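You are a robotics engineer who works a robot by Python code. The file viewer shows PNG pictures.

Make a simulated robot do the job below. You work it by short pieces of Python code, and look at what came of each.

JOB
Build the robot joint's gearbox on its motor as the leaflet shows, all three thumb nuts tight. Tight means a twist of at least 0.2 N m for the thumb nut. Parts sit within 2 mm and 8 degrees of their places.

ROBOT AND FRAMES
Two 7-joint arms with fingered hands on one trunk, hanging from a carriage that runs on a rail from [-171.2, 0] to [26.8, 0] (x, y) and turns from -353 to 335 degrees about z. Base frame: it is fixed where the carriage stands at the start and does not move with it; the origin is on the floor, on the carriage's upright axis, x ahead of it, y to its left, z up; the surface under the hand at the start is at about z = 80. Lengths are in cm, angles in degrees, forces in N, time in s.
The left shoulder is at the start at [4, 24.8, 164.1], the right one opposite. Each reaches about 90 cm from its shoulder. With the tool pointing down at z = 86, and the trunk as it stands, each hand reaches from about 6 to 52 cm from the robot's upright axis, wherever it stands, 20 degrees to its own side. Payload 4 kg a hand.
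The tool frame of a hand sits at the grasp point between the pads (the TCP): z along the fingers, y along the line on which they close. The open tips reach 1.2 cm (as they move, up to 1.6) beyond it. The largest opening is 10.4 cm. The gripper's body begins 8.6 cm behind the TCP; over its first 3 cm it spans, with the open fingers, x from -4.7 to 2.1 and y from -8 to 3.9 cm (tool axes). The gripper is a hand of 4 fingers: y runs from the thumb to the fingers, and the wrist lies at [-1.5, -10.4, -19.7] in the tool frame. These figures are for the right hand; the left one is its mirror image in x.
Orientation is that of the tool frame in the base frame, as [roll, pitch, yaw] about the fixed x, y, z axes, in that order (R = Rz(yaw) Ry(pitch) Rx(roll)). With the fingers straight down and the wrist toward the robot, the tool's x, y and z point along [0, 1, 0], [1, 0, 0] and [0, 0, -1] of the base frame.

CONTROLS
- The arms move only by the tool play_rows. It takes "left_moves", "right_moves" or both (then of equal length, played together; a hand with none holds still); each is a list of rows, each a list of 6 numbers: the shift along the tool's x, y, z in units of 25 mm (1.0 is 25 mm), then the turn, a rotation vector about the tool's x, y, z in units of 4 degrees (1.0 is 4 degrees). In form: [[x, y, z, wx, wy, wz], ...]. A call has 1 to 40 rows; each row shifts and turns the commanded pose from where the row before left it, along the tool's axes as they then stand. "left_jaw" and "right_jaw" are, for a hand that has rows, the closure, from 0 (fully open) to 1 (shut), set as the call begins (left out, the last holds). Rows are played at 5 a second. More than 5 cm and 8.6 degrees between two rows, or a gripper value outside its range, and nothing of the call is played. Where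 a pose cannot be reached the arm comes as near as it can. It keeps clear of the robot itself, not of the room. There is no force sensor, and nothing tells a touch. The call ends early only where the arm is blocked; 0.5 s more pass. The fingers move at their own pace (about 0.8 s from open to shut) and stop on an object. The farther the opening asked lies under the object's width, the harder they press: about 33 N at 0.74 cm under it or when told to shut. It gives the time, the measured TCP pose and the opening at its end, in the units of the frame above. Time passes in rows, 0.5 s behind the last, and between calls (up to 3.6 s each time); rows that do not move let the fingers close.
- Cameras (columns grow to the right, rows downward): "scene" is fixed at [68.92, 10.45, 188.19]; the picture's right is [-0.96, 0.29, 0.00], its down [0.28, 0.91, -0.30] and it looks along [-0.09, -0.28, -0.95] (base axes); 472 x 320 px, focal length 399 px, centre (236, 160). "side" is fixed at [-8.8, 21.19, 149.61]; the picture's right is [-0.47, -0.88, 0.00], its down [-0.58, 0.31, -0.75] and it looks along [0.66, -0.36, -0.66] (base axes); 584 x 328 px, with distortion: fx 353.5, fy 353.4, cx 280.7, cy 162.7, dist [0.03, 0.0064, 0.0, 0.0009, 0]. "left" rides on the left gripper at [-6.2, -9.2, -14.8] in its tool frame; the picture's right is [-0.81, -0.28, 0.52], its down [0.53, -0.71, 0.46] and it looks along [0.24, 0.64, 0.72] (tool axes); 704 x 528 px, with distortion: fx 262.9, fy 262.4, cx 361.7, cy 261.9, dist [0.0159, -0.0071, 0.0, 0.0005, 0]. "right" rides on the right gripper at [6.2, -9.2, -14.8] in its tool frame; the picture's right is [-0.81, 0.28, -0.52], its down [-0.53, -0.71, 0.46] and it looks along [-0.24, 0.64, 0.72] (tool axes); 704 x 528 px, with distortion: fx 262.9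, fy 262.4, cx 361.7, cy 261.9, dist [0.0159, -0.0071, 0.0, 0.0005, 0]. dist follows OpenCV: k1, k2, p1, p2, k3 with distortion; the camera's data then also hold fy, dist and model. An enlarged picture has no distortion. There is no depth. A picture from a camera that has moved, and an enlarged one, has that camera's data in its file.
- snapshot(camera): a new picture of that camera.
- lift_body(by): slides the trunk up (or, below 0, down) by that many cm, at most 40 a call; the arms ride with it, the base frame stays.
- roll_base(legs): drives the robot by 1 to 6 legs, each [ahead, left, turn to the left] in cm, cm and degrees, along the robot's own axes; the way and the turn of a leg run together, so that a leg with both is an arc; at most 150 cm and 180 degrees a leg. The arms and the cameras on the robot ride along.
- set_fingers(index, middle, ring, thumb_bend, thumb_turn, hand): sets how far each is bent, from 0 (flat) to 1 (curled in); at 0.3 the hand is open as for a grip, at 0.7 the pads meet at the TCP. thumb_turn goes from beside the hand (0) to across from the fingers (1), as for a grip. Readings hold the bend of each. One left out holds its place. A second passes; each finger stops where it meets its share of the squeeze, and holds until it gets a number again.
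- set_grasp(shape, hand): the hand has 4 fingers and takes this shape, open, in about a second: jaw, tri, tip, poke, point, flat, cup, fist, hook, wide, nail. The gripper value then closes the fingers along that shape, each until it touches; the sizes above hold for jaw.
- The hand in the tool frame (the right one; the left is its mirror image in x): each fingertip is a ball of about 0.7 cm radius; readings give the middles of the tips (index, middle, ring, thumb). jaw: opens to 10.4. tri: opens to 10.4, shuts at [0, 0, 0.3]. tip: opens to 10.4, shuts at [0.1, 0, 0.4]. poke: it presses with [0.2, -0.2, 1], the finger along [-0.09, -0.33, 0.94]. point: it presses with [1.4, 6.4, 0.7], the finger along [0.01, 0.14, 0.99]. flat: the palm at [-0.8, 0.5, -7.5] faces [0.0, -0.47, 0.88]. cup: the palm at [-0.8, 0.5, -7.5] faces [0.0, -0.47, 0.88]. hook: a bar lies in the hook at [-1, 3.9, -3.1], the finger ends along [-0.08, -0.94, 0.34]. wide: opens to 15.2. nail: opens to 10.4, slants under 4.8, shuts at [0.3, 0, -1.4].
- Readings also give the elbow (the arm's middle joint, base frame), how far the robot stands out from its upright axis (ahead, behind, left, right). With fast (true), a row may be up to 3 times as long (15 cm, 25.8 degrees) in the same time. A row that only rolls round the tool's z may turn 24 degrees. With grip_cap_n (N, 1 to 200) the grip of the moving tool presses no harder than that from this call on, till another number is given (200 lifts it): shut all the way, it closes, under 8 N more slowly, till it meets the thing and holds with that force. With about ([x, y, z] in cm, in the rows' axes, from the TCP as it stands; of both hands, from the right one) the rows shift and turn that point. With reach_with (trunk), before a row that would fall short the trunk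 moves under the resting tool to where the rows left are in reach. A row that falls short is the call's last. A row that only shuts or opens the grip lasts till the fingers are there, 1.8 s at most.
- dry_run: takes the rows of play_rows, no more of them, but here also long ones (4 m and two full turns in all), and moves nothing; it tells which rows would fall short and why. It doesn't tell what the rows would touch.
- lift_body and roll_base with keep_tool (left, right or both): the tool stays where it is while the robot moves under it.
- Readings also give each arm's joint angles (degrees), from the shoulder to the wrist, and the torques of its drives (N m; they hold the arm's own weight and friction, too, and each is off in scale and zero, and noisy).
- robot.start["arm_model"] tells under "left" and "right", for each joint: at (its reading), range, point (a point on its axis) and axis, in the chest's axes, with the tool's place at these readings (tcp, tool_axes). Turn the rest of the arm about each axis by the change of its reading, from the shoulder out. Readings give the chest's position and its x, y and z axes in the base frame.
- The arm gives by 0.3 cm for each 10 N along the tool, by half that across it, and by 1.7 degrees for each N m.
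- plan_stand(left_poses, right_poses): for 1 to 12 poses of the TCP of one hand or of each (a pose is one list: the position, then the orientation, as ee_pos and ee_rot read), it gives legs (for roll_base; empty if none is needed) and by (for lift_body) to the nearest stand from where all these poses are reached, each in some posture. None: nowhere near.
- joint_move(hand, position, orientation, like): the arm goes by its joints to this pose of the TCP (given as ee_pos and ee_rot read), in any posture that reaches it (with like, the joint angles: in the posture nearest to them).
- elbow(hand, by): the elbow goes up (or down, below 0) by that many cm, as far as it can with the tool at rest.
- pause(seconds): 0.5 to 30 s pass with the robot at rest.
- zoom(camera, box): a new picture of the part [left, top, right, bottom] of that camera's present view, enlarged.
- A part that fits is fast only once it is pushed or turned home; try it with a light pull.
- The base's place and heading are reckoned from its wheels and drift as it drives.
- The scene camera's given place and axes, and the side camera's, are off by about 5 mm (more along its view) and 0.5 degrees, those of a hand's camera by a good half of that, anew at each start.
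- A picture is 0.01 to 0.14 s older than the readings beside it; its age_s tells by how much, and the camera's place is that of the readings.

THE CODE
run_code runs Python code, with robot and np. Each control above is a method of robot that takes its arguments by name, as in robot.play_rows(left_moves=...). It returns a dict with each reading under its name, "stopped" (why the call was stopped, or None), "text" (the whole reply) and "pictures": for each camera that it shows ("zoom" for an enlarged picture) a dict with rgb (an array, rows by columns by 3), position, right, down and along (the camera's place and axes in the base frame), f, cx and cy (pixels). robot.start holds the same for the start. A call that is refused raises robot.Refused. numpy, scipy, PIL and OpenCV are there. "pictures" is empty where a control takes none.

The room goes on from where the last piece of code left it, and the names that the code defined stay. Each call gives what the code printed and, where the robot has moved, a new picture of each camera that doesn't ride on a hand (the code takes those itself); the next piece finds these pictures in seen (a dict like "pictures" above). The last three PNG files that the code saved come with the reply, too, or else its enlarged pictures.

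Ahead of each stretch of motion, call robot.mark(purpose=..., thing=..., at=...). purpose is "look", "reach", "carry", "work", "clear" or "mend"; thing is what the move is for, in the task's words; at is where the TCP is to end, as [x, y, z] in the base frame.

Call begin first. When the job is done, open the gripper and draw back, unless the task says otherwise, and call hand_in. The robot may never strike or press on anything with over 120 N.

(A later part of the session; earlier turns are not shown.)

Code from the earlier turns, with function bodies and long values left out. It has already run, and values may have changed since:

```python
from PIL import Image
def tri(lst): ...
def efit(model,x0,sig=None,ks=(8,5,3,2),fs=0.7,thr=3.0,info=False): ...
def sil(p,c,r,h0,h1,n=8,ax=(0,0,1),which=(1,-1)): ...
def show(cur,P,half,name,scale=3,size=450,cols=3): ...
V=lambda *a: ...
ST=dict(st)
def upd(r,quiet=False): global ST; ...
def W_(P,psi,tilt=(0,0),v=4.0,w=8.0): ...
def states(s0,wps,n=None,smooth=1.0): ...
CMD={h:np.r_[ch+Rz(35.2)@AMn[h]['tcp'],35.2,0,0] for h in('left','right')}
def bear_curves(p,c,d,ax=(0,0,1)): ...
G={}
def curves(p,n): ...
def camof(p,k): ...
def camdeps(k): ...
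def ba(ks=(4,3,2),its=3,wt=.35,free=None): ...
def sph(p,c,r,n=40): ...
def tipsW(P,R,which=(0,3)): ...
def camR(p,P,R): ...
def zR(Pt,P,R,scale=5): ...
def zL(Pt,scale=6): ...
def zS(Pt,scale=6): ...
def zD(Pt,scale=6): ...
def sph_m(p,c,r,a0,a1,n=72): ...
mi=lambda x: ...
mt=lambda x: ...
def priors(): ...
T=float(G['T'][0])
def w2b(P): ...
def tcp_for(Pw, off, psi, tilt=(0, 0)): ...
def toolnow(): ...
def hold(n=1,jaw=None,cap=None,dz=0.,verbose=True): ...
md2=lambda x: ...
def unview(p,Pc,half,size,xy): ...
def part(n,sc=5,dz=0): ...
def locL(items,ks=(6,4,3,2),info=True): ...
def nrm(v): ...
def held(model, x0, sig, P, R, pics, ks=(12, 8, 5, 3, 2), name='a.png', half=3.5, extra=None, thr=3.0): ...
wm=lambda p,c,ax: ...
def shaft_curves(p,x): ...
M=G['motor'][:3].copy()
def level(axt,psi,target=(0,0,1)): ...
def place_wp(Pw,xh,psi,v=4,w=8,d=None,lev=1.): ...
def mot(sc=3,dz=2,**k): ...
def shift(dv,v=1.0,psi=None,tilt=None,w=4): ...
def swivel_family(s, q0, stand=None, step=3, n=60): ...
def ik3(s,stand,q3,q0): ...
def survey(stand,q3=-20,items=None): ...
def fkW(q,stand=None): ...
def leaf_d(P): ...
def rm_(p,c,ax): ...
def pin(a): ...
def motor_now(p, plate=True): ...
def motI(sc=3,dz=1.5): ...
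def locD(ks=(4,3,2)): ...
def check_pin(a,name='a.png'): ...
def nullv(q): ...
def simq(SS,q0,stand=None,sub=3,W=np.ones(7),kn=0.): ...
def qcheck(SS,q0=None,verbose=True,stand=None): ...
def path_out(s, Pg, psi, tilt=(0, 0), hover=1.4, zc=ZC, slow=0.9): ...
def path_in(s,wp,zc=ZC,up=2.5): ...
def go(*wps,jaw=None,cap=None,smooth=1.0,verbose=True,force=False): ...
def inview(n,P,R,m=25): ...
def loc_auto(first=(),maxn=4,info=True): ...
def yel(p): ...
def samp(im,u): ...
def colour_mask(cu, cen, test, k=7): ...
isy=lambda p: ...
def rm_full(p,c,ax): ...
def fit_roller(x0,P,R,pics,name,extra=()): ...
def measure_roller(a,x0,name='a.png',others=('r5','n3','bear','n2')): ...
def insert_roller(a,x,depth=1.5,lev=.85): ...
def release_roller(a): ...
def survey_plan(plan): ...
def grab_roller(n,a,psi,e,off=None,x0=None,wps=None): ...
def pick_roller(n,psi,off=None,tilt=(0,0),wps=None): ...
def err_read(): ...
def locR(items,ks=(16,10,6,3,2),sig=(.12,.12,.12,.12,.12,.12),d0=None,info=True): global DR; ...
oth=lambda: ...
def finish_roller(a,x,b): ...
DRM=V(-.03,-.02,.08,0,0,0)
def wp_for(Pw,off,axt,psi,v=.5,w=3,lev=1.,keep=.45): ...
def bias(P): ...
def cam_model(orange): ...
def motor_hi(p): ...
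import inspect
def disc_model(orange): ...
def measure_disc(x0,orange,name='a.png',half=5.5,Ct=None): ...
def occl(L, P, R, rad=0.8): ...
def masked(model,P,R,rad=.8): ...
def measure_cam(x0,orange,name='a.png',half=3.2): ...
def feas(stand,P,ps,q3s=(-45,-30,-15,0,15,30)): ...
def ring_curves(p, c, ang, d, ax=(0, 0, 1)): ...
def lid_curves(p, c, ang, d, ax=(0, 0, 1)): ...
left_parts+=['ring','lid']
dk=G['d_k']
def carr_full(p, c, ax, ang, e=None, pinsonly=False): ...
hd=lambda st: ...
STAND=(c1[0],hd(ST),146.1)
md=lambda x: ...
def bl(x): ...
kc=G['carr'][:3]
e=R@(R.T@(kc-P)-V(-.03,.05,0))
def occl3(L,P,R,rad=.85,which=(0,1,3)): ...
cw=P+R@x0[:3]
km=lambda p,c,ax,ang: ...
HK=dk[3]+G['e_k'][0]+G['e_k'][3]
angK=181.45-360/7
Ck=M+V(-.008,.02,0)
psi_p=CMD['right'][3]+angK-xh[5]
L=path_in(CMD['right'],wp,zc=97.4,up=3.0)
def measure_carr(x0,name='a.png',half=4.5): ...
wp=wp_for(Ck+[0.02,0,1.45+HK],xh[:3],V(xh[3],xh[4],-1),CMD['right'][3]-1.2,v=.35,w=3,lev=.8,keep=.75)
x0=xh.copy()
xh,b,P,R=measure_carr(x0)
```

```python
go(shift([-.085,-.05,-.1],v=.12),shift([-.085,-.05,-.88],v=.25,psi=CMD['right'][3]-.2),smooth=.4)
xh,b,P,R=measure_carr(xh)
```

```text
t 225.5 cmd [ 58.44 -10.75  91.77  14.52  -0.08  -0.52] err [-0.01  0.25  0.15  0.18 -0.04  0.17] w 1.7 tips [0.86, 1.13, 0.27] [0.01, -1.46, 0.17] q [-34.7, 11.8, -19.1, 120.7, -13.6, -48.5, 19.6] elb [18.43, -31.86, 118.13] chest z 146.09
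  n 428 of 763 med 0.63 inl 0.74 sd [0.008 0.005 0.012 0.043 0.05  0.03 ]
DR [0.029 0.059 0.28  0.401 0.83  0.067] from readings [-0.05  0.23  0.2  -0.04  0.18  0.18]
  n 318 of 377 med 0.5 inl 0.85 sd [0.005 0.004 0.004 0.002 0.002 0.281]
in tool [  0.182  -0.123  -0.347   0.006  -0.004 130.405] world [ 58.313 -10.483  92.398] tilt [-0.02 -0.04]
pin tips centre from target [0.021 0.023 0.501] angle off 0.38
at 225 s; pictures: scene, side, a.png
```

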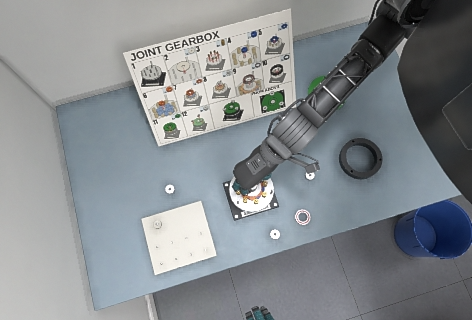

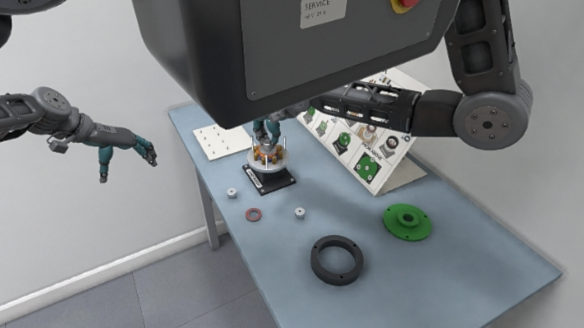

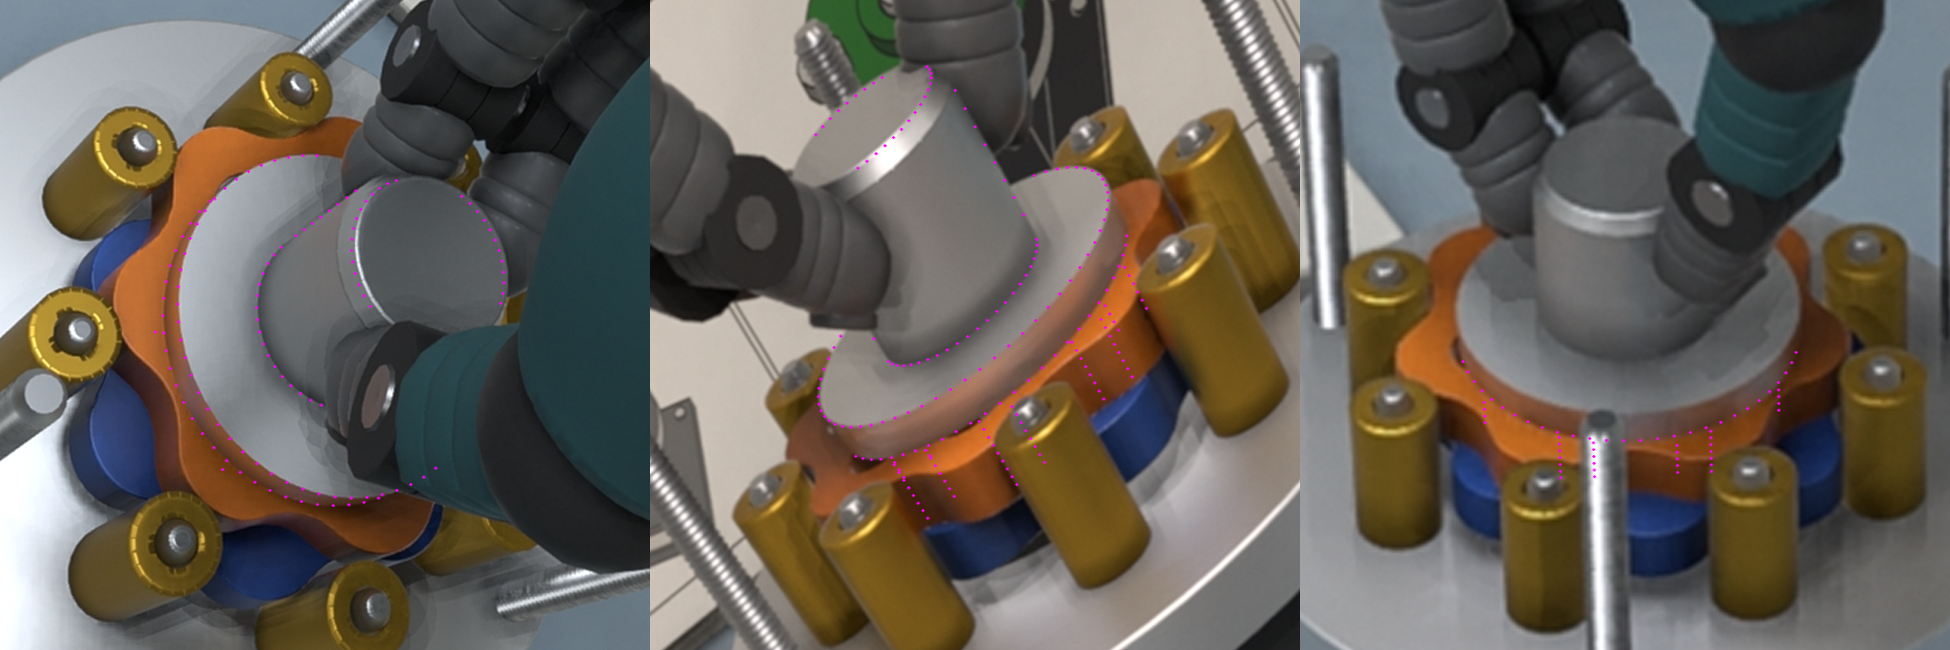

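```python
robot.mark(purpose='clear',thing='carrier',at=[float(v) for v in np.round(CMD['right'][:3]+[0,0,3],1)])
hold(1,jaw=0.62)
x0=xh.copy()
locL([motI(6,2)]+[part(n,6) for n in oth()],info=False)
P,R=locR([motI(2.5,1)]+[part(n) for n in oth()],ks=(20,12,6,3,2)); c=M+[0,0,4.84]
ps=[zR(c-[0,0,1.5],P,R,4),zL(c-[0,0,1.5]),zD(c-[0,0,1.5])]
md=lambda x:sum([occl3(carr_full(p,x[:3],V(x[3],x[4],1),130)[:5],P,R) for p in ps],[])
x=efit(md,np.r_[c,0,0],[.1,.1,.2,.05,.05],ks=(8,5,3,2),info=True,thr=2); print(np.round(x-np.r_[M,0,0],3))
ims=show(md(x),c-[0,0,2],4.5,'a.png',size=650)
```

```text
t 226.8 cmd [ 58.44 -10.75  91.77  14.52  -0.08  -0.52] err [-0.07  0.15  0.09  0.18  0.03  0.3 ] w 3.9 tips [0.86, 2.63, 0.43] [0.03, -2.69, 0.26] q [-34.7, 11.8, -19.2, 120.6, -13.6, -48.5, 19.6] elb [18.43, -31.86, 118.13] chest z 146.08
  n 553 of 766 med 0.36 inl 0.84 sd [0.009 0.004 0.012 0.039 0.043 0.024]
DR [-0.039  0.223  0.127  0.078  0.298  0.236] from readings [-0.11  0.13  0.14  0.03  0.3   0.18]
  n 426 of 429 med 0.3 inl 0.87 sd [0.004 0.004 0.003 0.002 0.002]
[ 0.015  0.045  4.839  0.003 -0.003]
at 227 s; pictures: scene, side, a.png
```

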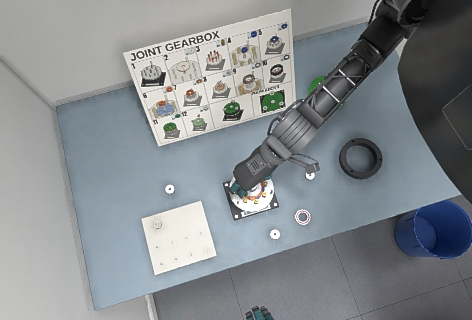

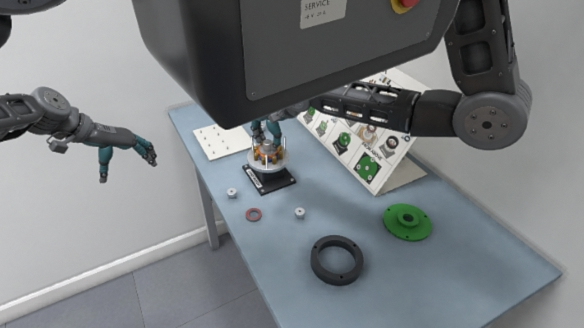

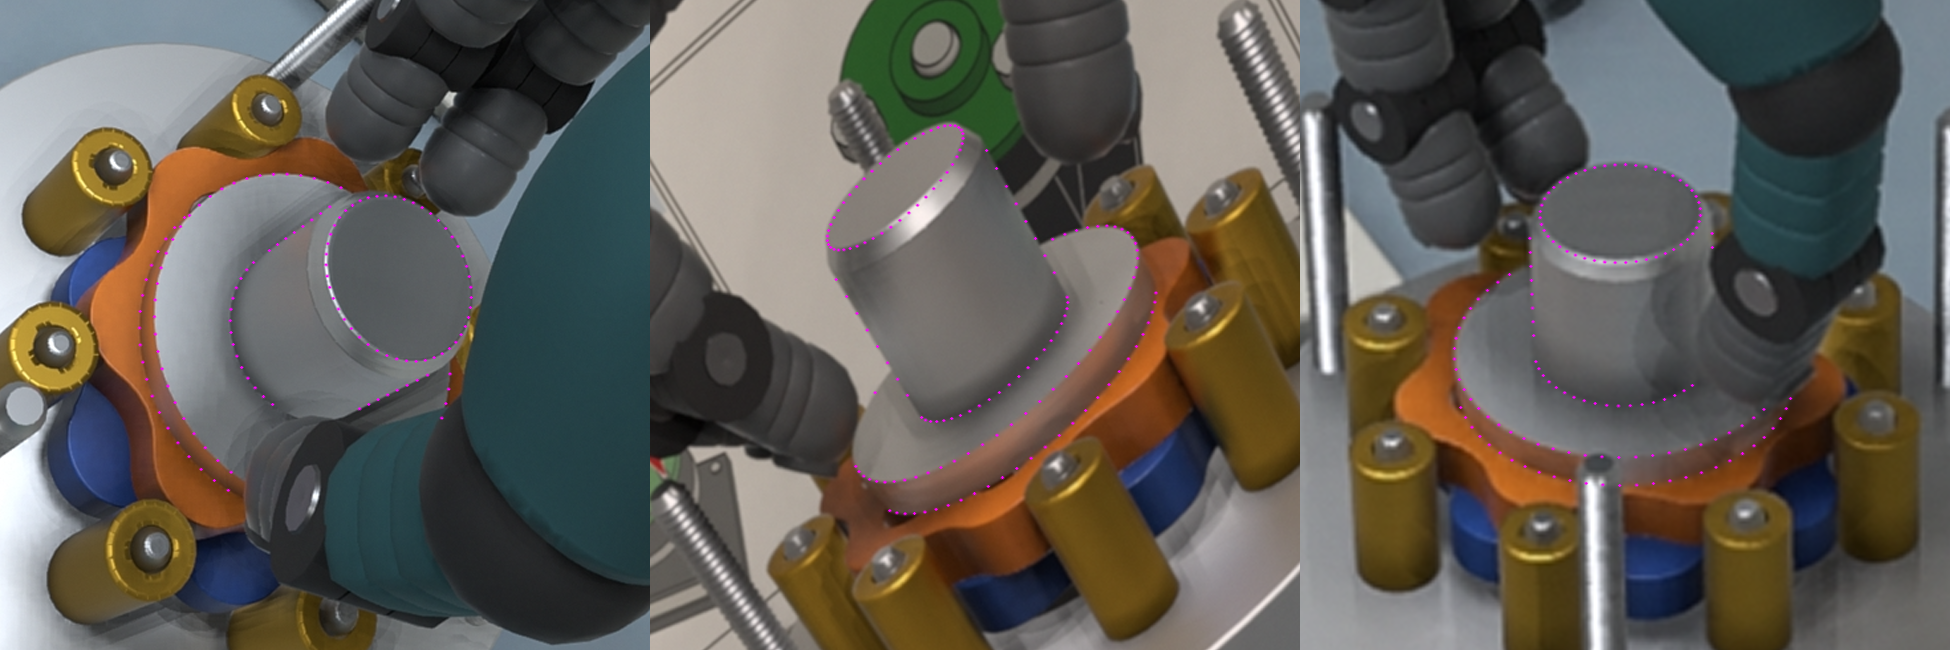

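```python
G['carr_set']=x[:3].copy()
bc=G['bear'][:3]; psi_b=58.
Pg=tcp_for(V(bc[0],bc[1],T+.93),(.1,-.05,-1.42),psi_b)
s=CMD['right']; s1=np.r_[s[:2],95.3,s[3],0,0]
L=path_out(s1,Pg,psi_b,zc=95.5,hover=1.4)[1:]
SS=states(s1,L); qcheck(np.vstack([s,SS]))
robot.mark(purpose='reach',thing='bearing',at=[float(v) for v in np.round(Pg,1)])
go(W_(s1[:3],s1[3],(0,0),v=2.))
r=upd(robot.set_grasp(shape='nail',hand='right'))
go(*L,jaw=0.56)
P,R=locR([part('bear',5),part('n3'),motI(3,1)])
print('bearing in tool',R.T@(bc-P), ST['right_fingertips'])
p=zR(bc,P,R,5); q=zD(bc); tp=tipsW(P,R)
ims=show(sum([curves(z,'bear')+[sph(z,t,.7) for t in tp] for z in(p,q)],[]),bc,4.5,'a.png',size=650,cols=2)
```

```text
ok  end [-23  23 -44 100   2 -31  -4] j1min -35 j2 11 30 j4 99 127 |j5| 13 j6 -53 -30 |j7| 19 elbow y -40 step 6 rows 13
t 228.0 cmd [ 58.44 -10.75  95.3   14.52   0.     0.  ] err [-0.22  0.16  0.16  0.18  0.07  0.12] w 3.75 tips [0.86, 2.63, 0.43] [-0.06, -2.8, 0.25] q [-35.5, 12.5, -19.1, 127.1, -12.2, -54.2, 18.3] elb [18.13, -32.18, 118.83] chest z 146.08
t 232.0 cmd [46.74 -0.49 80.94 58.    0.    0.  ] err [-0.33  0.2   0.22  0.2  -0.14 -0.03] w 4.52 tips [0.08, 2.95, -1.41] [0.11, -2.97, -1.52] q [-24.2, 21.6, -42.6, 99.6, 2.4, -31.0, -6.7] elb [24.26, -35.43, 116.96] chest z 146.08
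  n 200 of 732 med 0.21 inl 0.92 sd [0.008 0.004 0.011 0.063 0.067 0.049]
DR [-0.291  0.259  0.075 -0.171 -0.034 -0.029] from readings [-0.37  0.18  0.27 -0.14 -0.03  0.2 ]
bearing in tool [-0.28408984 -0.11514858  0.18340751] [[0.08, 2.95, -1.41], [-0.94, -0.4, -4.67], [-2.51, -0.73, -5.63], [0.11, -2.97, -1.52]]
at 232 s; pictures: scene, side, a.png
```

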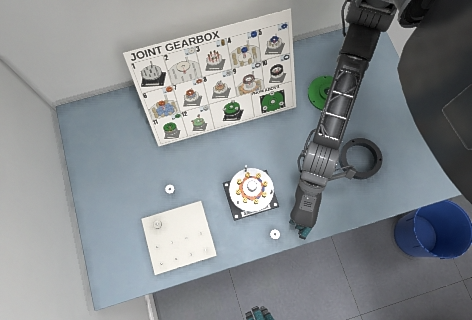

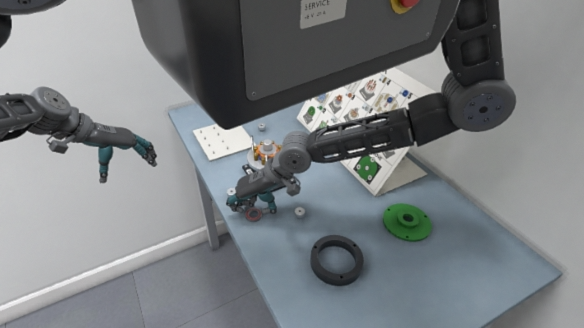

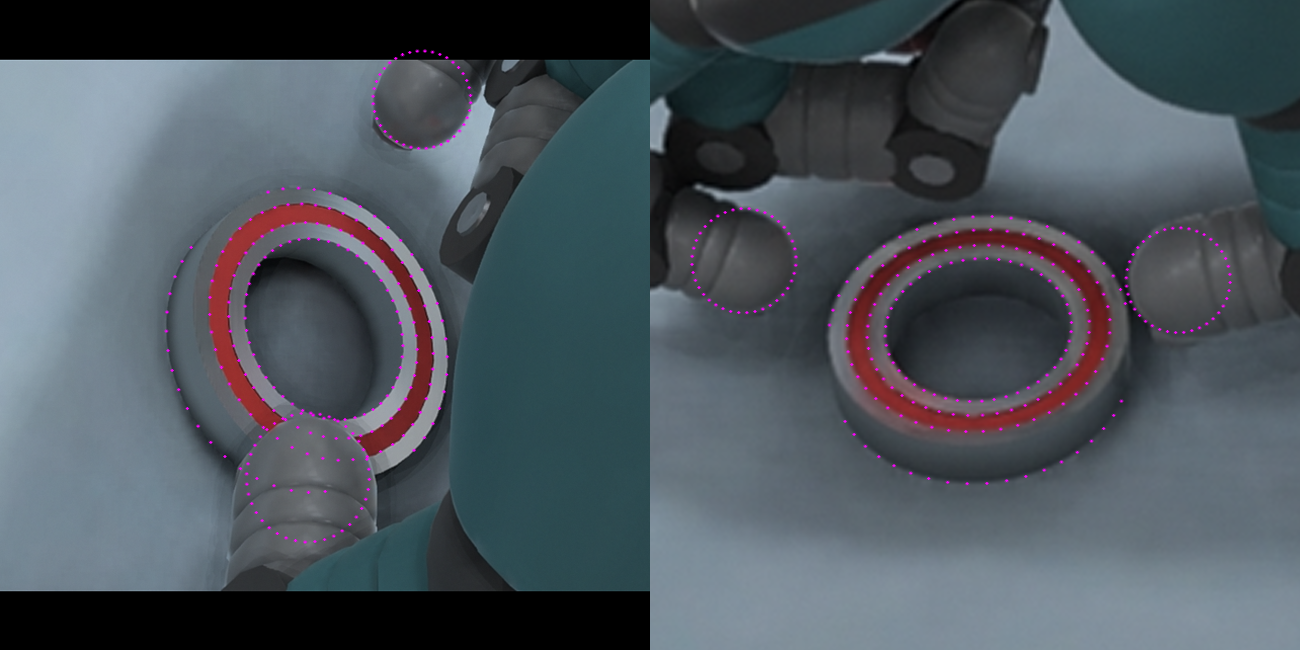

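```python
u1=unview(p,bc,4.5,650,(470,212)); u2=unview(q,bc,4.5,650,(280,170))
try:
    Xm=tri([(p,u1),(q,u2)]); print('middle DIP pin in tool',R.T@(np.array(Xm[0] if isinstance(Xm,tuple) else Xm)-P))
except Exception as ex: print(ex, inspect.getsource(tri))
e=R@(R.T@(bc-P)-V(.12,-.03,0)); e[2]=0
go(shift(e*.8+[0,0,-.55],v=.5),shift(e*.8+[0,0,-1.07],v=.35),smooth=.5)
P,R=locR([part('bear',5),part('n3'),motI(3,1)])
print('bearing in tool',R.T@(bc-P), ST['right_fingertips'])
p=zR(bc,P,R,5); q=zD(bc); tp=tipsW(P,R)
ims=show(sum([curves(z,'bear')+[sph(z,t,.7) for t in tp] for z in(p,q)],[]),bc,4.5,'a.png',size=650,cols=2)
```

```text
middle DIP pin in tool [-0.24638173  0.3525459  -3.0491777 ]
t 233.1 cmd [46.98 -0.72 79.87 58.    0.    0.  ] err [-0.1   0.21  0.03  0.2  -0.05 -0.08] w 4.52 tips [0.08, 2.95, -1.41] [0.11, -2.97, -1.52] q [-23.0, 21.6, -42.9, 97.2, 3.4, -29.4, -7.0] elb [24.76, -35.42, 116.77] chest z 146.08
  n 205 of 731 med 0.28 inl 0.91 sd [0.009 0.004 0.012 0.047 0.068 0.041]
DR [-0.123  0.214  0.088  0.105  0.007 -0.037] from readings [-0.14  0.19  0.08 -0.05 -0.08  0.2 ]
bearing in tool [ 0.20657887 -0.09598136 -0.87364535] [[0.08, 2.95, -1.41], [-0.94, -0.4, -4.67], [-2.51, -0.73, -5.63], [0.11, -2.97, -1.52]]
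at 233 s; pictures: scene, side, a.png
```

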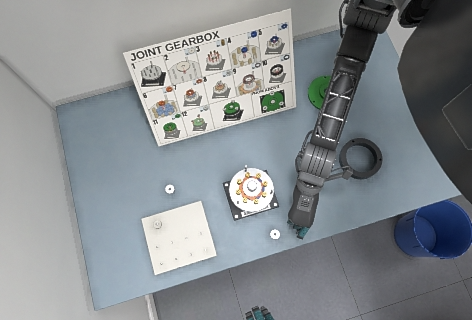

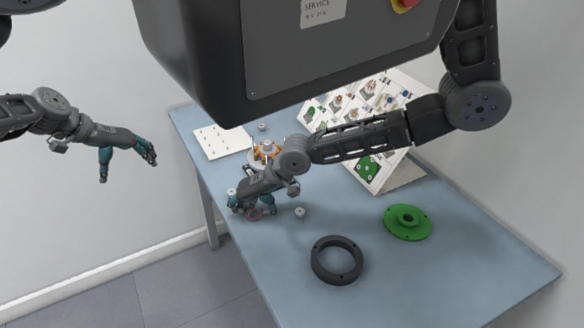

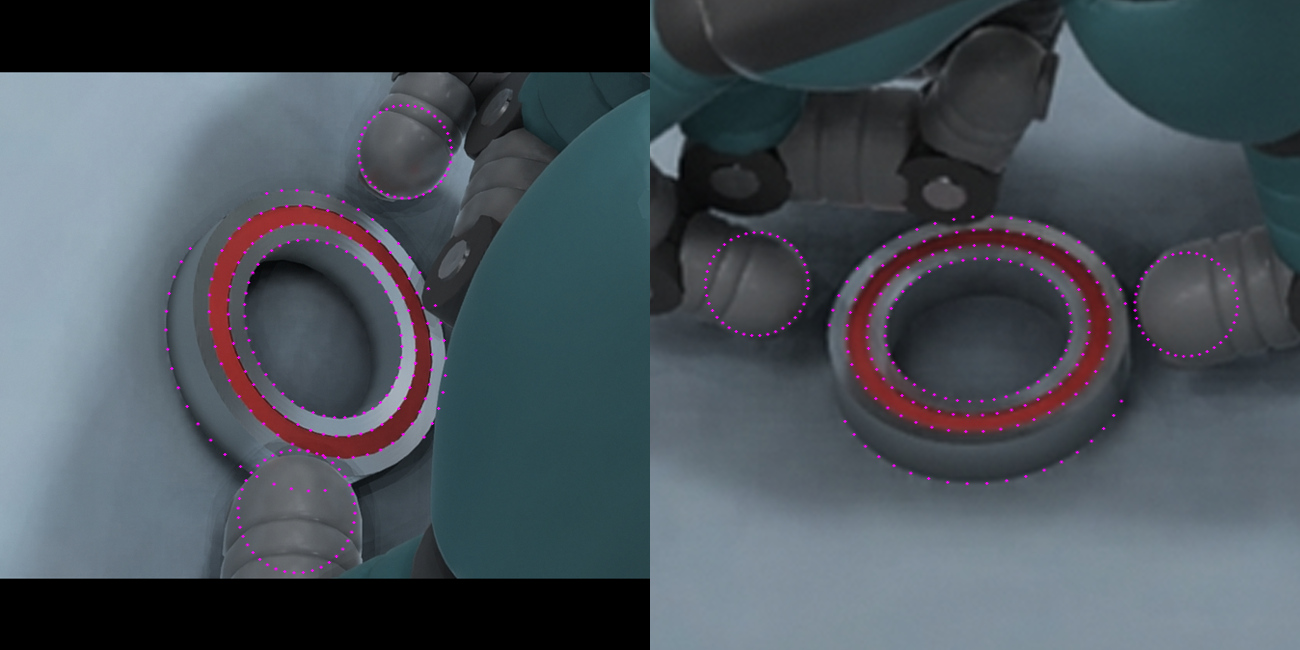

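```python
x0=np.r_[R.T@(bc-P),0,0]
hold(1,jaw=1.0,cap=5)
robot.mark(purpose='carry',thing='bearing',at=[58.3,-10.5,90.1])
go(shift([0,0,1.8],v=.7),smooth=.5)
left_parts.remove('bear')
P,R=locR([part('n3'),motI(3,1),part('n2')]); cw=P+R@x0[:3]
bm=lambda p,c,ax:occl(bear_curves(p,c,G['d_b'],ax),P,R)
xh,c,ax=held(bm,x0,[.2,.2,.2,.1,.1],P,R,[zR(cw,P,R,5),zD(cw)],ks=(20,12,8,5,3,2),half=3.5,thr=2.5)
```

```text
t 234.4 cmd [46.98 -0.72 79.87 58.    0.    0.  ] err [-0.13  0.19  0.04  0.2  -0.05 -0.08] w 3.46 tips [0.22, 2.43, -1.35] [0.22, -2.6, -1.55] q [-23.0, 21.6, -42.9, 97.3, 3.4, -29.4, -7.0] elb [24.76, -35.42, 116.77] chest z 146.08
t 235.5 cmd [46.98 -0.72 81.67 58.    0.    0.  ] err [-0.13  0.16  0.06  0.2  -0.05 -0.08] w 3.42 tips [0.25, 2.35, -1.29] [0.22, -2.6, -1.55] q [-24.3, 22.6, -42.5, 101.3, 3.0, -31.9, -6.6] elb [24.23, -35.93, 117.23] chest z 146.08
  n 46 of 579 med 0.66 inl 0.67 sd [0.012 0.007 0.02  0.089 0.081 0.049]
DR [-0.336  0.225  0.179 -0.036 -0.086  0.267] from readings [-0.17  0.14  0.11 -0.05 -0.08  0.2 ]
  n 316 of 331 med 0.29 inl 0.98 sd [0.004 0.005 0.008 0.003 0.003]
in tool [ 0.17  -0.102 -0.815  0.045  0.008] world [46.449 -0.432 82.666] tilt [-2.02  1.76]
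at 236 s; pictures: scene, side, a.png
```

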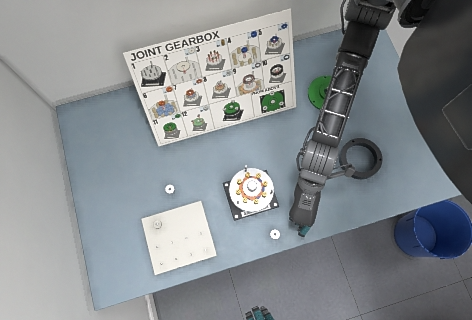

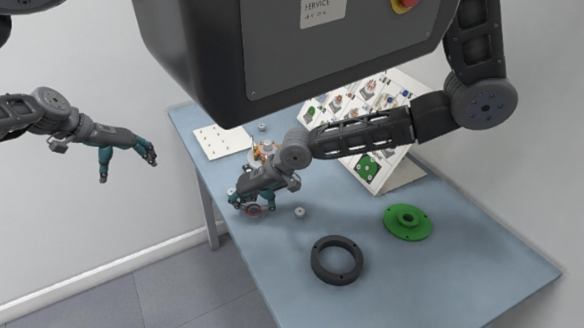

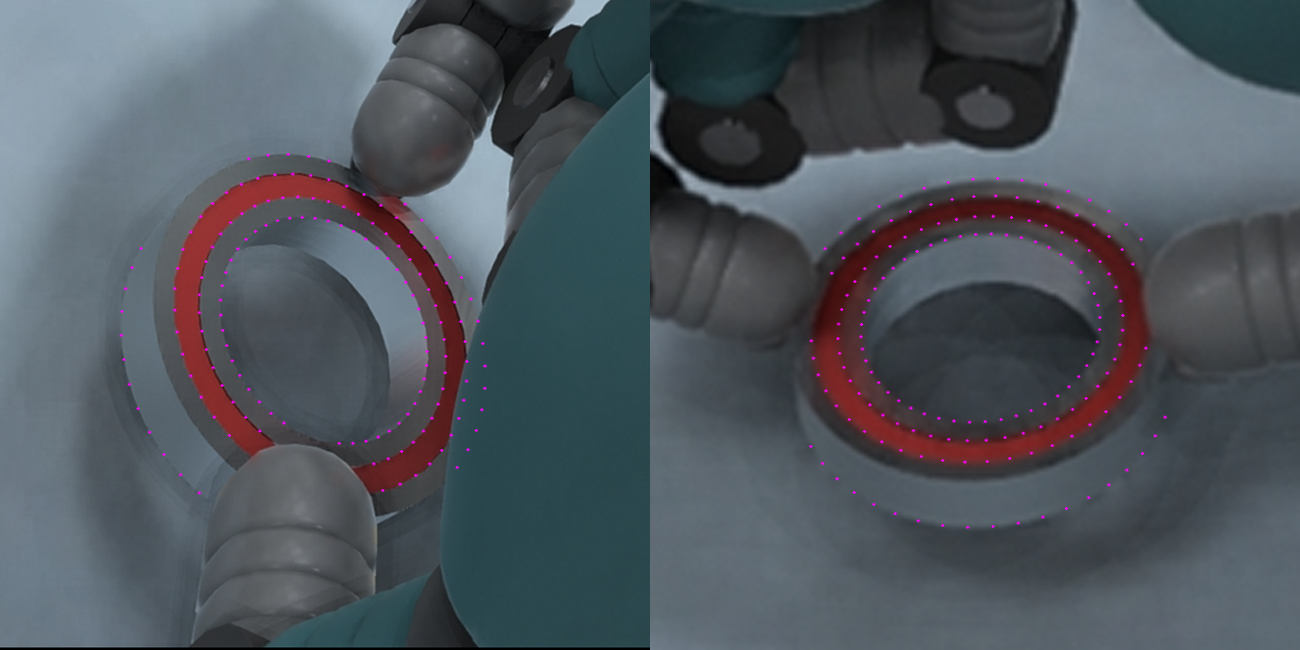

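```python
K=G['carr_set']; HB=G['d_b'][4]
DR=np.r_[DRM[:3]+[-.05,.15,.03],0,0,0]
wp=wp_for(K+[0,0,.4+HB],xh[:3],V(xh[3],xh[4],-1),60.,v=1.,w=4,keep=1.)
L=path_in(CMD['right'],wp,zc=94.4,up=4.0); qcheck(states(CMD['right'],L))
go(*L)
def measure_bear(x0,name='a.png',half=3.8):
    locL([motI(6,2)]+[part(n,6) for n in oth()],info=False)
    P,R=locR([motI(2.5,1)]+[part(n) for n in oth()]); c_=P+R@x0[:3]
    ps=[zR(c_,P,R,4.5),zL(c_),zD(c_)]
    bm=lambda p,c,ax:occl(bear_curves(p,c,G['d_b'],ax)+([sil(p,c,G['d_b'][0],-.7,-.1,6,ax)] if p is ps[1] else []),P,R)
    x,c,ax=held(bm,x0,[.15,.15,.15,.08,.08],P,R,ps,ks=(12,8,5,3,2),half=half,name=name,thr=2.5,extra=[sil(p,K,dk[2],-2.2,-.2,12) for p in ps])
    b=c-ax*HB-K; print('bore bottom from the hub top',np.round(b,3)); return x,b,P,R
xh,b,P,R=measure_bear(xh)
```

```text
ok  end [-12  47 -36 117  38 -41 -13] j1min -25 j2 22 47 j4 101 124 |j5| 37 j6 -46 -31 |j7| 12 elbow y -46 step 8 rows 12
t 238.4 cmd [ 58.56 -10.64  92.65  60.     1.67   1.99] err [-0.11  0.17  0.1  -0.1  -0.29 -0.01] w 3.41 tips [0.25, 2.35, -1.29] [0.22, -2.6, -1.55] q [-13.7, 44.8, -34.2, 117.5, 37.6, -42.6, -14.4] elb [32.87, -45.77, 121.93] chest z 146.08
  n 419 of 576 med 0.57 inl 0.77 sd [0.007 0.005 0.012 0.036 0.037 0.022]
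DR [-0.035  0.221  0.187 -0.269  0.166 -0.015] from readings [-0.15  0.15  0.15 -0.3  -0.01 -0.1 ]
  n 444 of 465 med 0.38 inl 0.92 sd [0.002 0.002 0.002 0.002 0.002]
in tool [ 0.206 -0.088 -0.738  0.142  0.005] world [ 58.339 -10.349  93.581] tilt [-4.69  2.87]
bore bottom from the hub top [0.088 0.089 0.406]
at 238 s; pictures: scene, side, a.png
```

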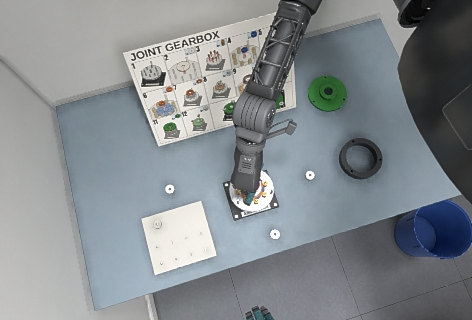

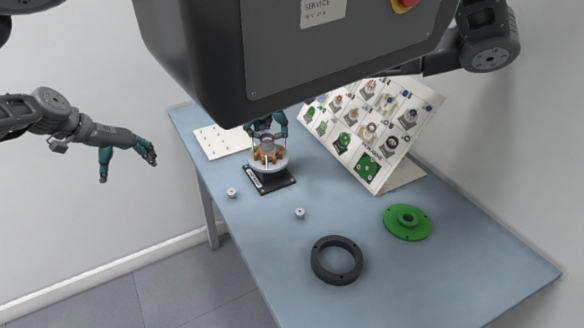

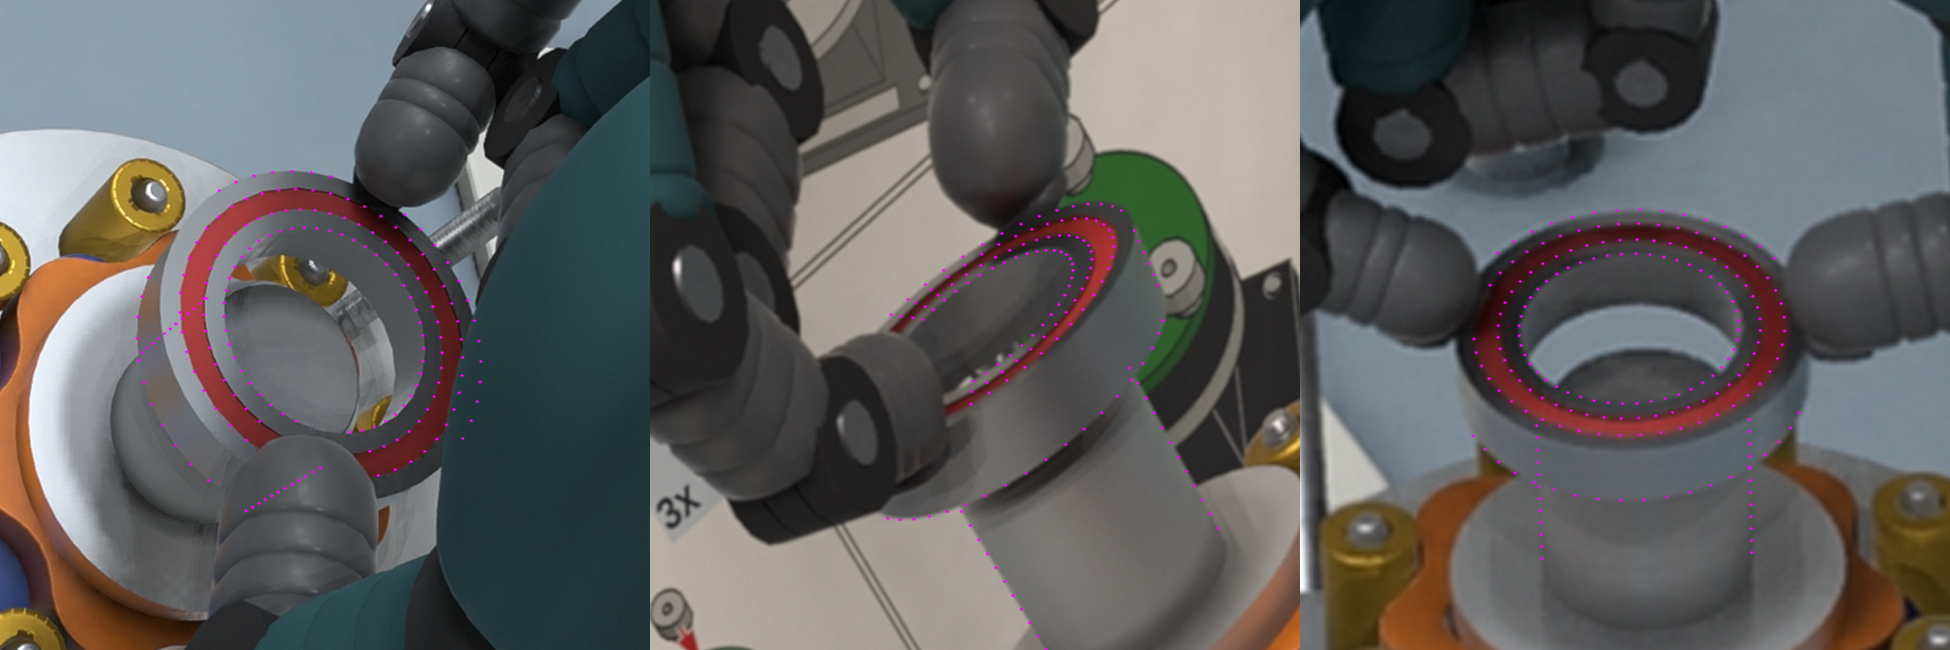

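```python
wp=wp_for(K+[0,0,.12+HB],xh[:3],V(xh[3]+.015,xh[4],-1),60.,v=.3,w=2.5,lev=1.,keep=.8); print(wp[0]-CMD['right'])
go(wp,(wp[0]-[0,0,.7,0,0,0],.25,2),smooth=.4)
xh,b,P,R=measure_bear(xh)
```

```text
[-0.09482458 -0.03771443 -0.27564602  0.          3.24416986  5.4622199 ]
t 240.3 cmd [ 58.47 -10.68  91.67  60.     4.91   7.45] err [ 0.01  0.29 -0.03  0.06 -0.19 -0.25] w 2.75 tips [0.31, 1.79, -1.48] [0.22, -2.02, -1.63] q [-10.6, 45.8, -35.7, 113.2, 49.2, -41.3, -18.9] elb [34.35, -46.32, 121.81] chest z 146.08
  n 416 of 575 med 0.52 inl 0.81 sd [0.006 0.004 0.011 0.033 0.034 0.022]
DR [-0.071  0.211  0.127 -0.171 -0.033  0.008] from readings [-0.03  0.27  0.02 -0.18 -0.25  0.06]
  n 233 of 411 med 0.73 inl 0.66 sd [0.004 0.005 0.004 0.004 0.003]
in tool [ 0.1   -0.002 -0.678  0.076 -0.005] world [ 58.403 -10.414  92.484] tilt [ 3.48 -2.81]
bore bottom from the hub top [ 0.038  0.103 -0.692]
at 241 s; pictures: scene, side, a.png
```

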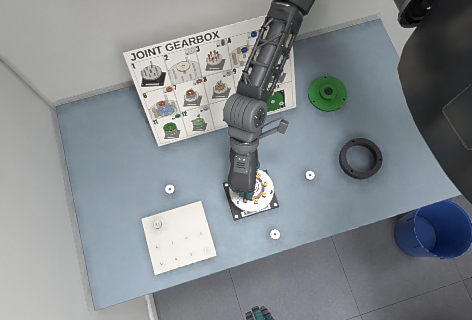

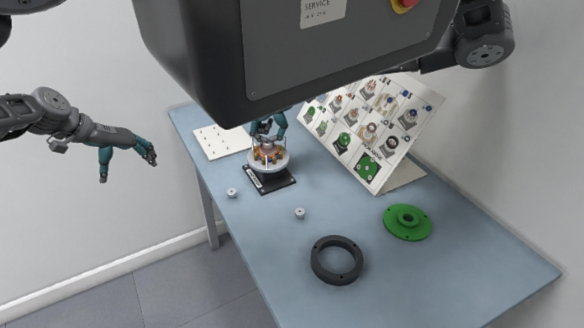

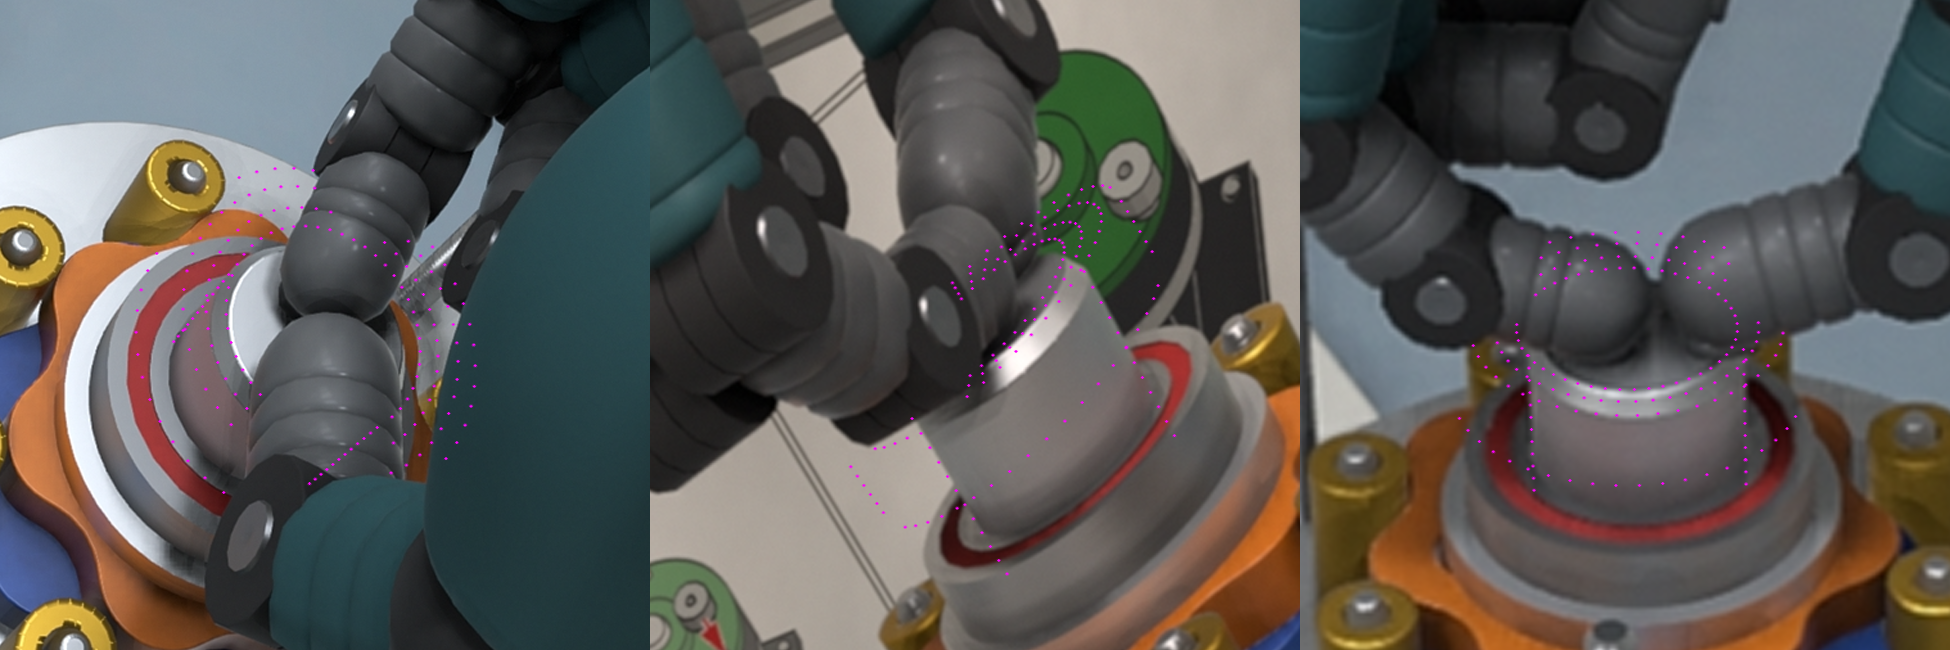

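```python
robot.mark(purpose='clear',thing='bearing',at=[58.4,-10.7,96.0])
go(shift([0,0,1.2],v=1.),shift([0,0,4.3],v=2.,tilt=(0,0),psi=50,w=6),smooth=.7)
locL([motI(6,2)]+[part(n,6) for n in oth()],info=False)
P,R=locR([motI(2.5,1)]+[part(n) for n in oth()]); c=K-[0,0,dk[3]-HB]
ps=[zR(c,P,R,4.5),zL(c),zD(c)]
def bm2(p,c,ax):
    L=bear_curves(p,c,G['d_b'],ax); o=np.array(p['position']); v=nrm((o-c)*[1,1,0]); w=V(-v[1],v[0],0)
    return [(p,a[1],a[2],a[3]&~(((a[1]-c)@v<0)&(np.abs((a[1]-c)@w)<1.5))) for a in L]
md=lambda x:sum([bm2(p,x[:3],V(x[3],x[4],1)) for p in ps],[])
x=efit(md,np.r_[c,0,0],[.1,.1,.2,.05,.05],ks=(8,5,3,2),info=True,thr=2); print(np.round(x-np.r_[M,0,0],3), c-M)
ims=show(md(x),c,4.,'a.png',size=650)
```

```text
t 242.9 cmd [ 58.47 -10.68  95.97  50.     0.     0.  ] err [-0.26  0.2  -0.03  0.3  -0.09  0.2 ] w 0.01 tips [0.5, 0.26, -1.44] [0.31, -0.64, -1.51] q [-20.8, 41.4, -28.5, 125.6, 22.8, -48.3, -0.9] elb [29.67, -44.97, 121.48] chest z 146.13
  n 502 of 582 med 0.55 inl 0.8 sd [0.011 0.006 0.012 0.037 0.041 0.021]
DR [-0.12   0.168  0.114 -0.046  0.371  0.179] from readings [-0.3   0.18  0.02 -0.09  0.2   0.3 ]
  n 325 of 339 med 0.34 inl 0.94 sd [0.003 0.003 0.004 0.003 0.003]
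[ 0.011  0.037  3.285 -0.003  0.006] [0.01468237 0.04476468 3.26767635]
at 243 s; pictures: scene, side, a.png
```

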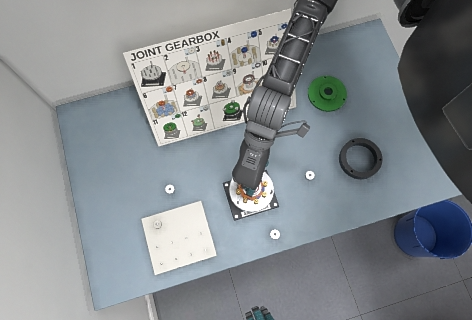

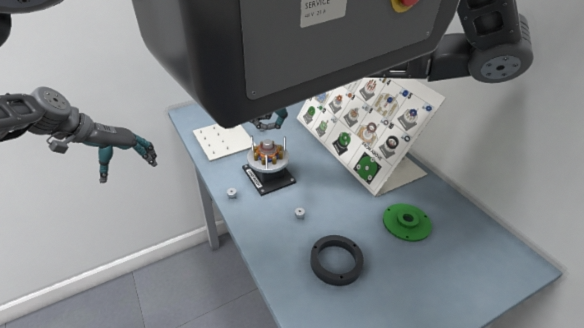

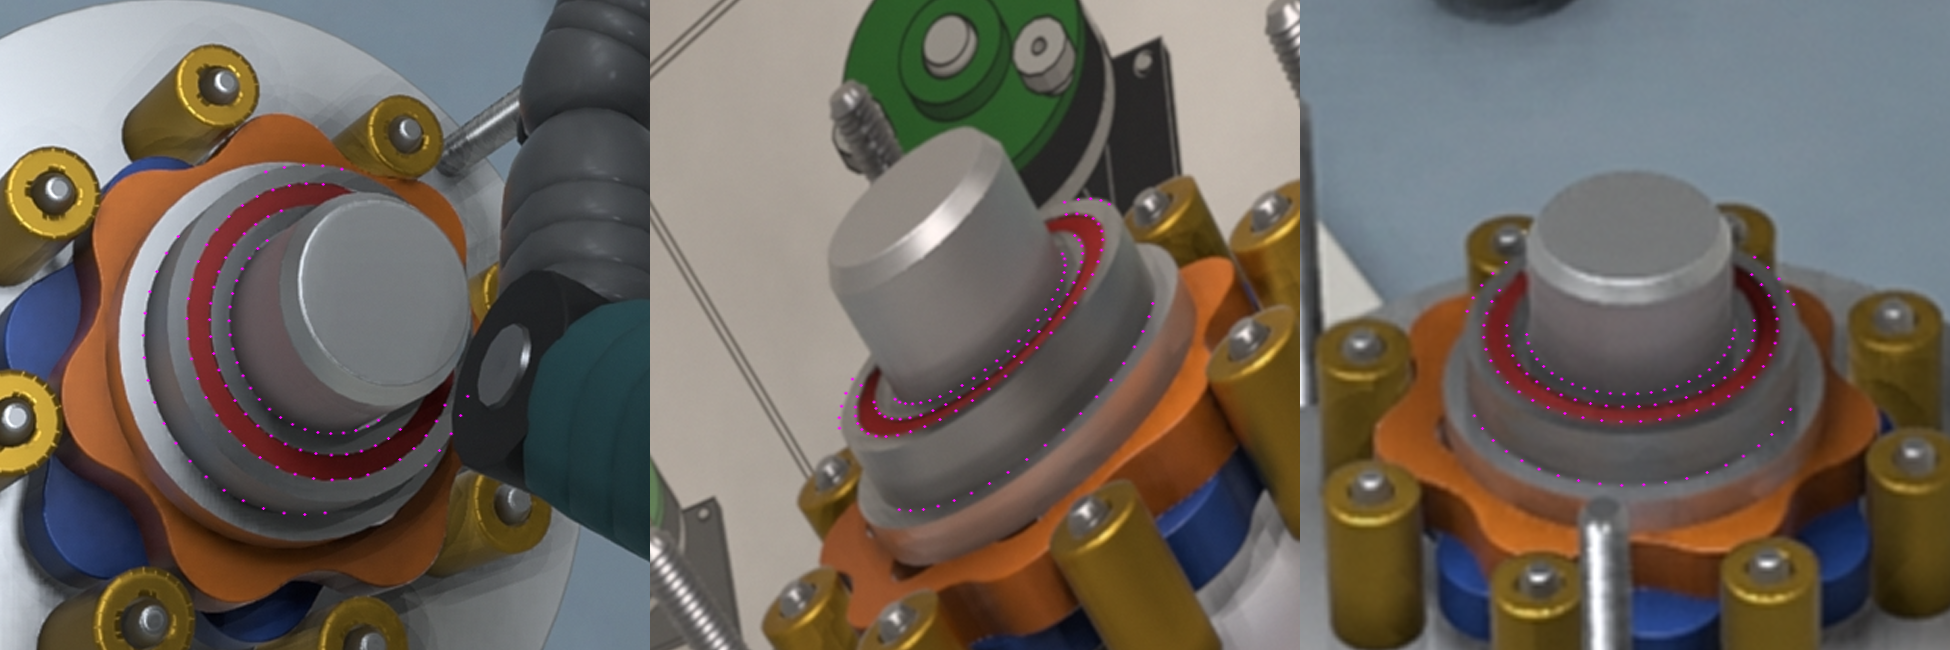

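```python
G['bear_set']=x[:3].copy()
print(leaf_d if 'leaf_d' in globals() else None)
z=robot.zoom(camera='left',box=[230,60,530,285])['pictures']['zoom']['rgb']; Image.fromarray(z).save('a.png')
for X0 in (12.5,9.):
    st=(X0,STAND[1],146.1); dx=X0-STAND[0]
    s=CMD['right']+[dx,0,0,0,0,0]; q=np.array(ST['right_joint angles'])
    print('stand',st)
    Pr=V(25.5,-10.6,81.5)
    SS=states(s,[W_(V(32,-10.8,92),15),W_(Pr+[0,0,4],5.3),W_(Pr,5.3)]); q,_=qcheck(SS,q,stand=st)
    SS=states(SS[-1],[W_(Pr+[1,0,3],5.3),W_(V(44,-10,94.5),2),W_(V(58.3,-10,95),0),W_(V(58.3,-10,89),0)]); q,_=qcheck(SS,q,stand=st)
    Pl=V(26.8,-33.3,80.5); s=SS[-1]
    for pl in (-12.4,17.6,47.6):
        SS=states(s,[W_(V(58.3,-10,95),0),W_(V(47,-17,94),pl*.4),W_(Pl+[0,0,4],pl),W_(Pl,pl)]); q2,_=qcheck(SS,q,stand=st)
        SS=states(SS[-1],[W_(Pl+[0,1,3],pl),W_(V(45,-19,93.5),pl),W_(V(58.3,-10,94),pl+12.4),W_(V(58.3,-10,90.5),pl+12.4)]); q2,_=qcheck(SS,q2,stand=st)
```

```text
<function leaf_d at 0x7f4a3ab4bce0>
stand (12.5, np.float64(6.805229272258129), 146.1)
ok  end [-60 -11 -10 104 -52 -12  41] j1min -62 j2 -11 41 j4 104 128 |j5| 52 j6 -48 -11 |j7| 40 elbow y -45 step 11 rows 10
ok  end [-13  -1 -13  99 -19 -52  25] j1min -60 j2 -11 0 j4 98 123 |j5| 52 j6 -60 -11 |j7| 40 elbow y -26 step 7 rows 13
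ok  end [-60   5   8 103 -21 -10  43] j1min -63 j2 0 8 j4 98 124 |j5| 21 j6 -60 -10 |j7| 42 elbow y -32 step 6 rows 15
ok  end [-13   1 -15 102 -18 -55  27] j1min -62 j2 1 5 j4 101 124 |j5| 22 j6 -59 -10 |j7| 42 elbow y -30 step 6 rows 14
BAD end [-61  30  -2 101   1  -1  20] j1min -65 j2 0 30 j4 98 124 |j5| 18 j6 -60 -1 |j7| 25 elbow y -43 step 7 rows 15
ok  end [ -5  24 -27 101  15 -49   8] j1min -63 j2 24 30 j4 100 124 |j5| 14 j6 -53 -1 |j7| 20 elbow y -43 step 8 rows 14
BAD end [-51  57 -23  97  19   7   2] j1min -61 j2 0 58 j4 97 124 |j5| 21 j6 -60 7 |j7| 25 elbow y -52 step 8 rows 15
BAD end [ 11  39 -44  95  51 -42 -23] j1min -56 j2 38 59 j4 94 120 |j5| 50 j6 -44 7 |j7| 23 elbow y -52 step 9 rows 14
stand (9.0, np.float64(6.805229272258129), 146.1)
ok  end [-54  -5 -13 105 -48 -19  41] j1min -56 j2 -5 41 j4 104 127 |j5| 47 j6 -48 -19 |j7| 41 elbow y -45 step 10 rows 10
ok  end [ -7   1 -14  94 -16 -53  26] j1min -54 j2 -5 2 j4 93 121 |j5| 47 j6 -61 -19 |j7| 41 elbow y -26 step 6 rows 13
ok  end [-56   8   7 104 -19 -15  43] j1min -59 j2 0 11 j4 93 122 |j5| 19 j6 -61 -14 |j7| 42 elbow y -33 step 6 rows 15
ok  end [ -6   3 -16  96 -15 -56  28] j1min -58 j2 2 8 j4 96 122 |j5| 20 j6 -61 -14 |j7| 42 elbow y -32 step 6 rows 14
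ok  end [-56  33  -3 101   5  -5  19] j1min -60 j2 0 33 j4 93 121 |j5| 16 j6 -61 -4 |j7| 26 elbow y -44 step 7 rows 15
ok  end [  1  24 -28  95  18 -49   6] j1min -59 j2 23 32 j4 95 121 |j5| 17 j6 -53 -4 |j7| 19 elbow y -44 step 8 rows 14
BAD end [-44  61 -28  97  27   6  -1] j1min -55 j2 0 61 j4 93 120 |j5| 28 j6 -61 6 |j7| 26 elbow y -53 step 8 rows 15
BAD end [ 16  36 -44  88  55 -43 -28] j1min -49 j2 36 61 j4 88 117 |j5| 54 j6 -45 6 |j7| 28 elbow y -53 step 9 rows 14
at 243 s; pictures: a.png
```

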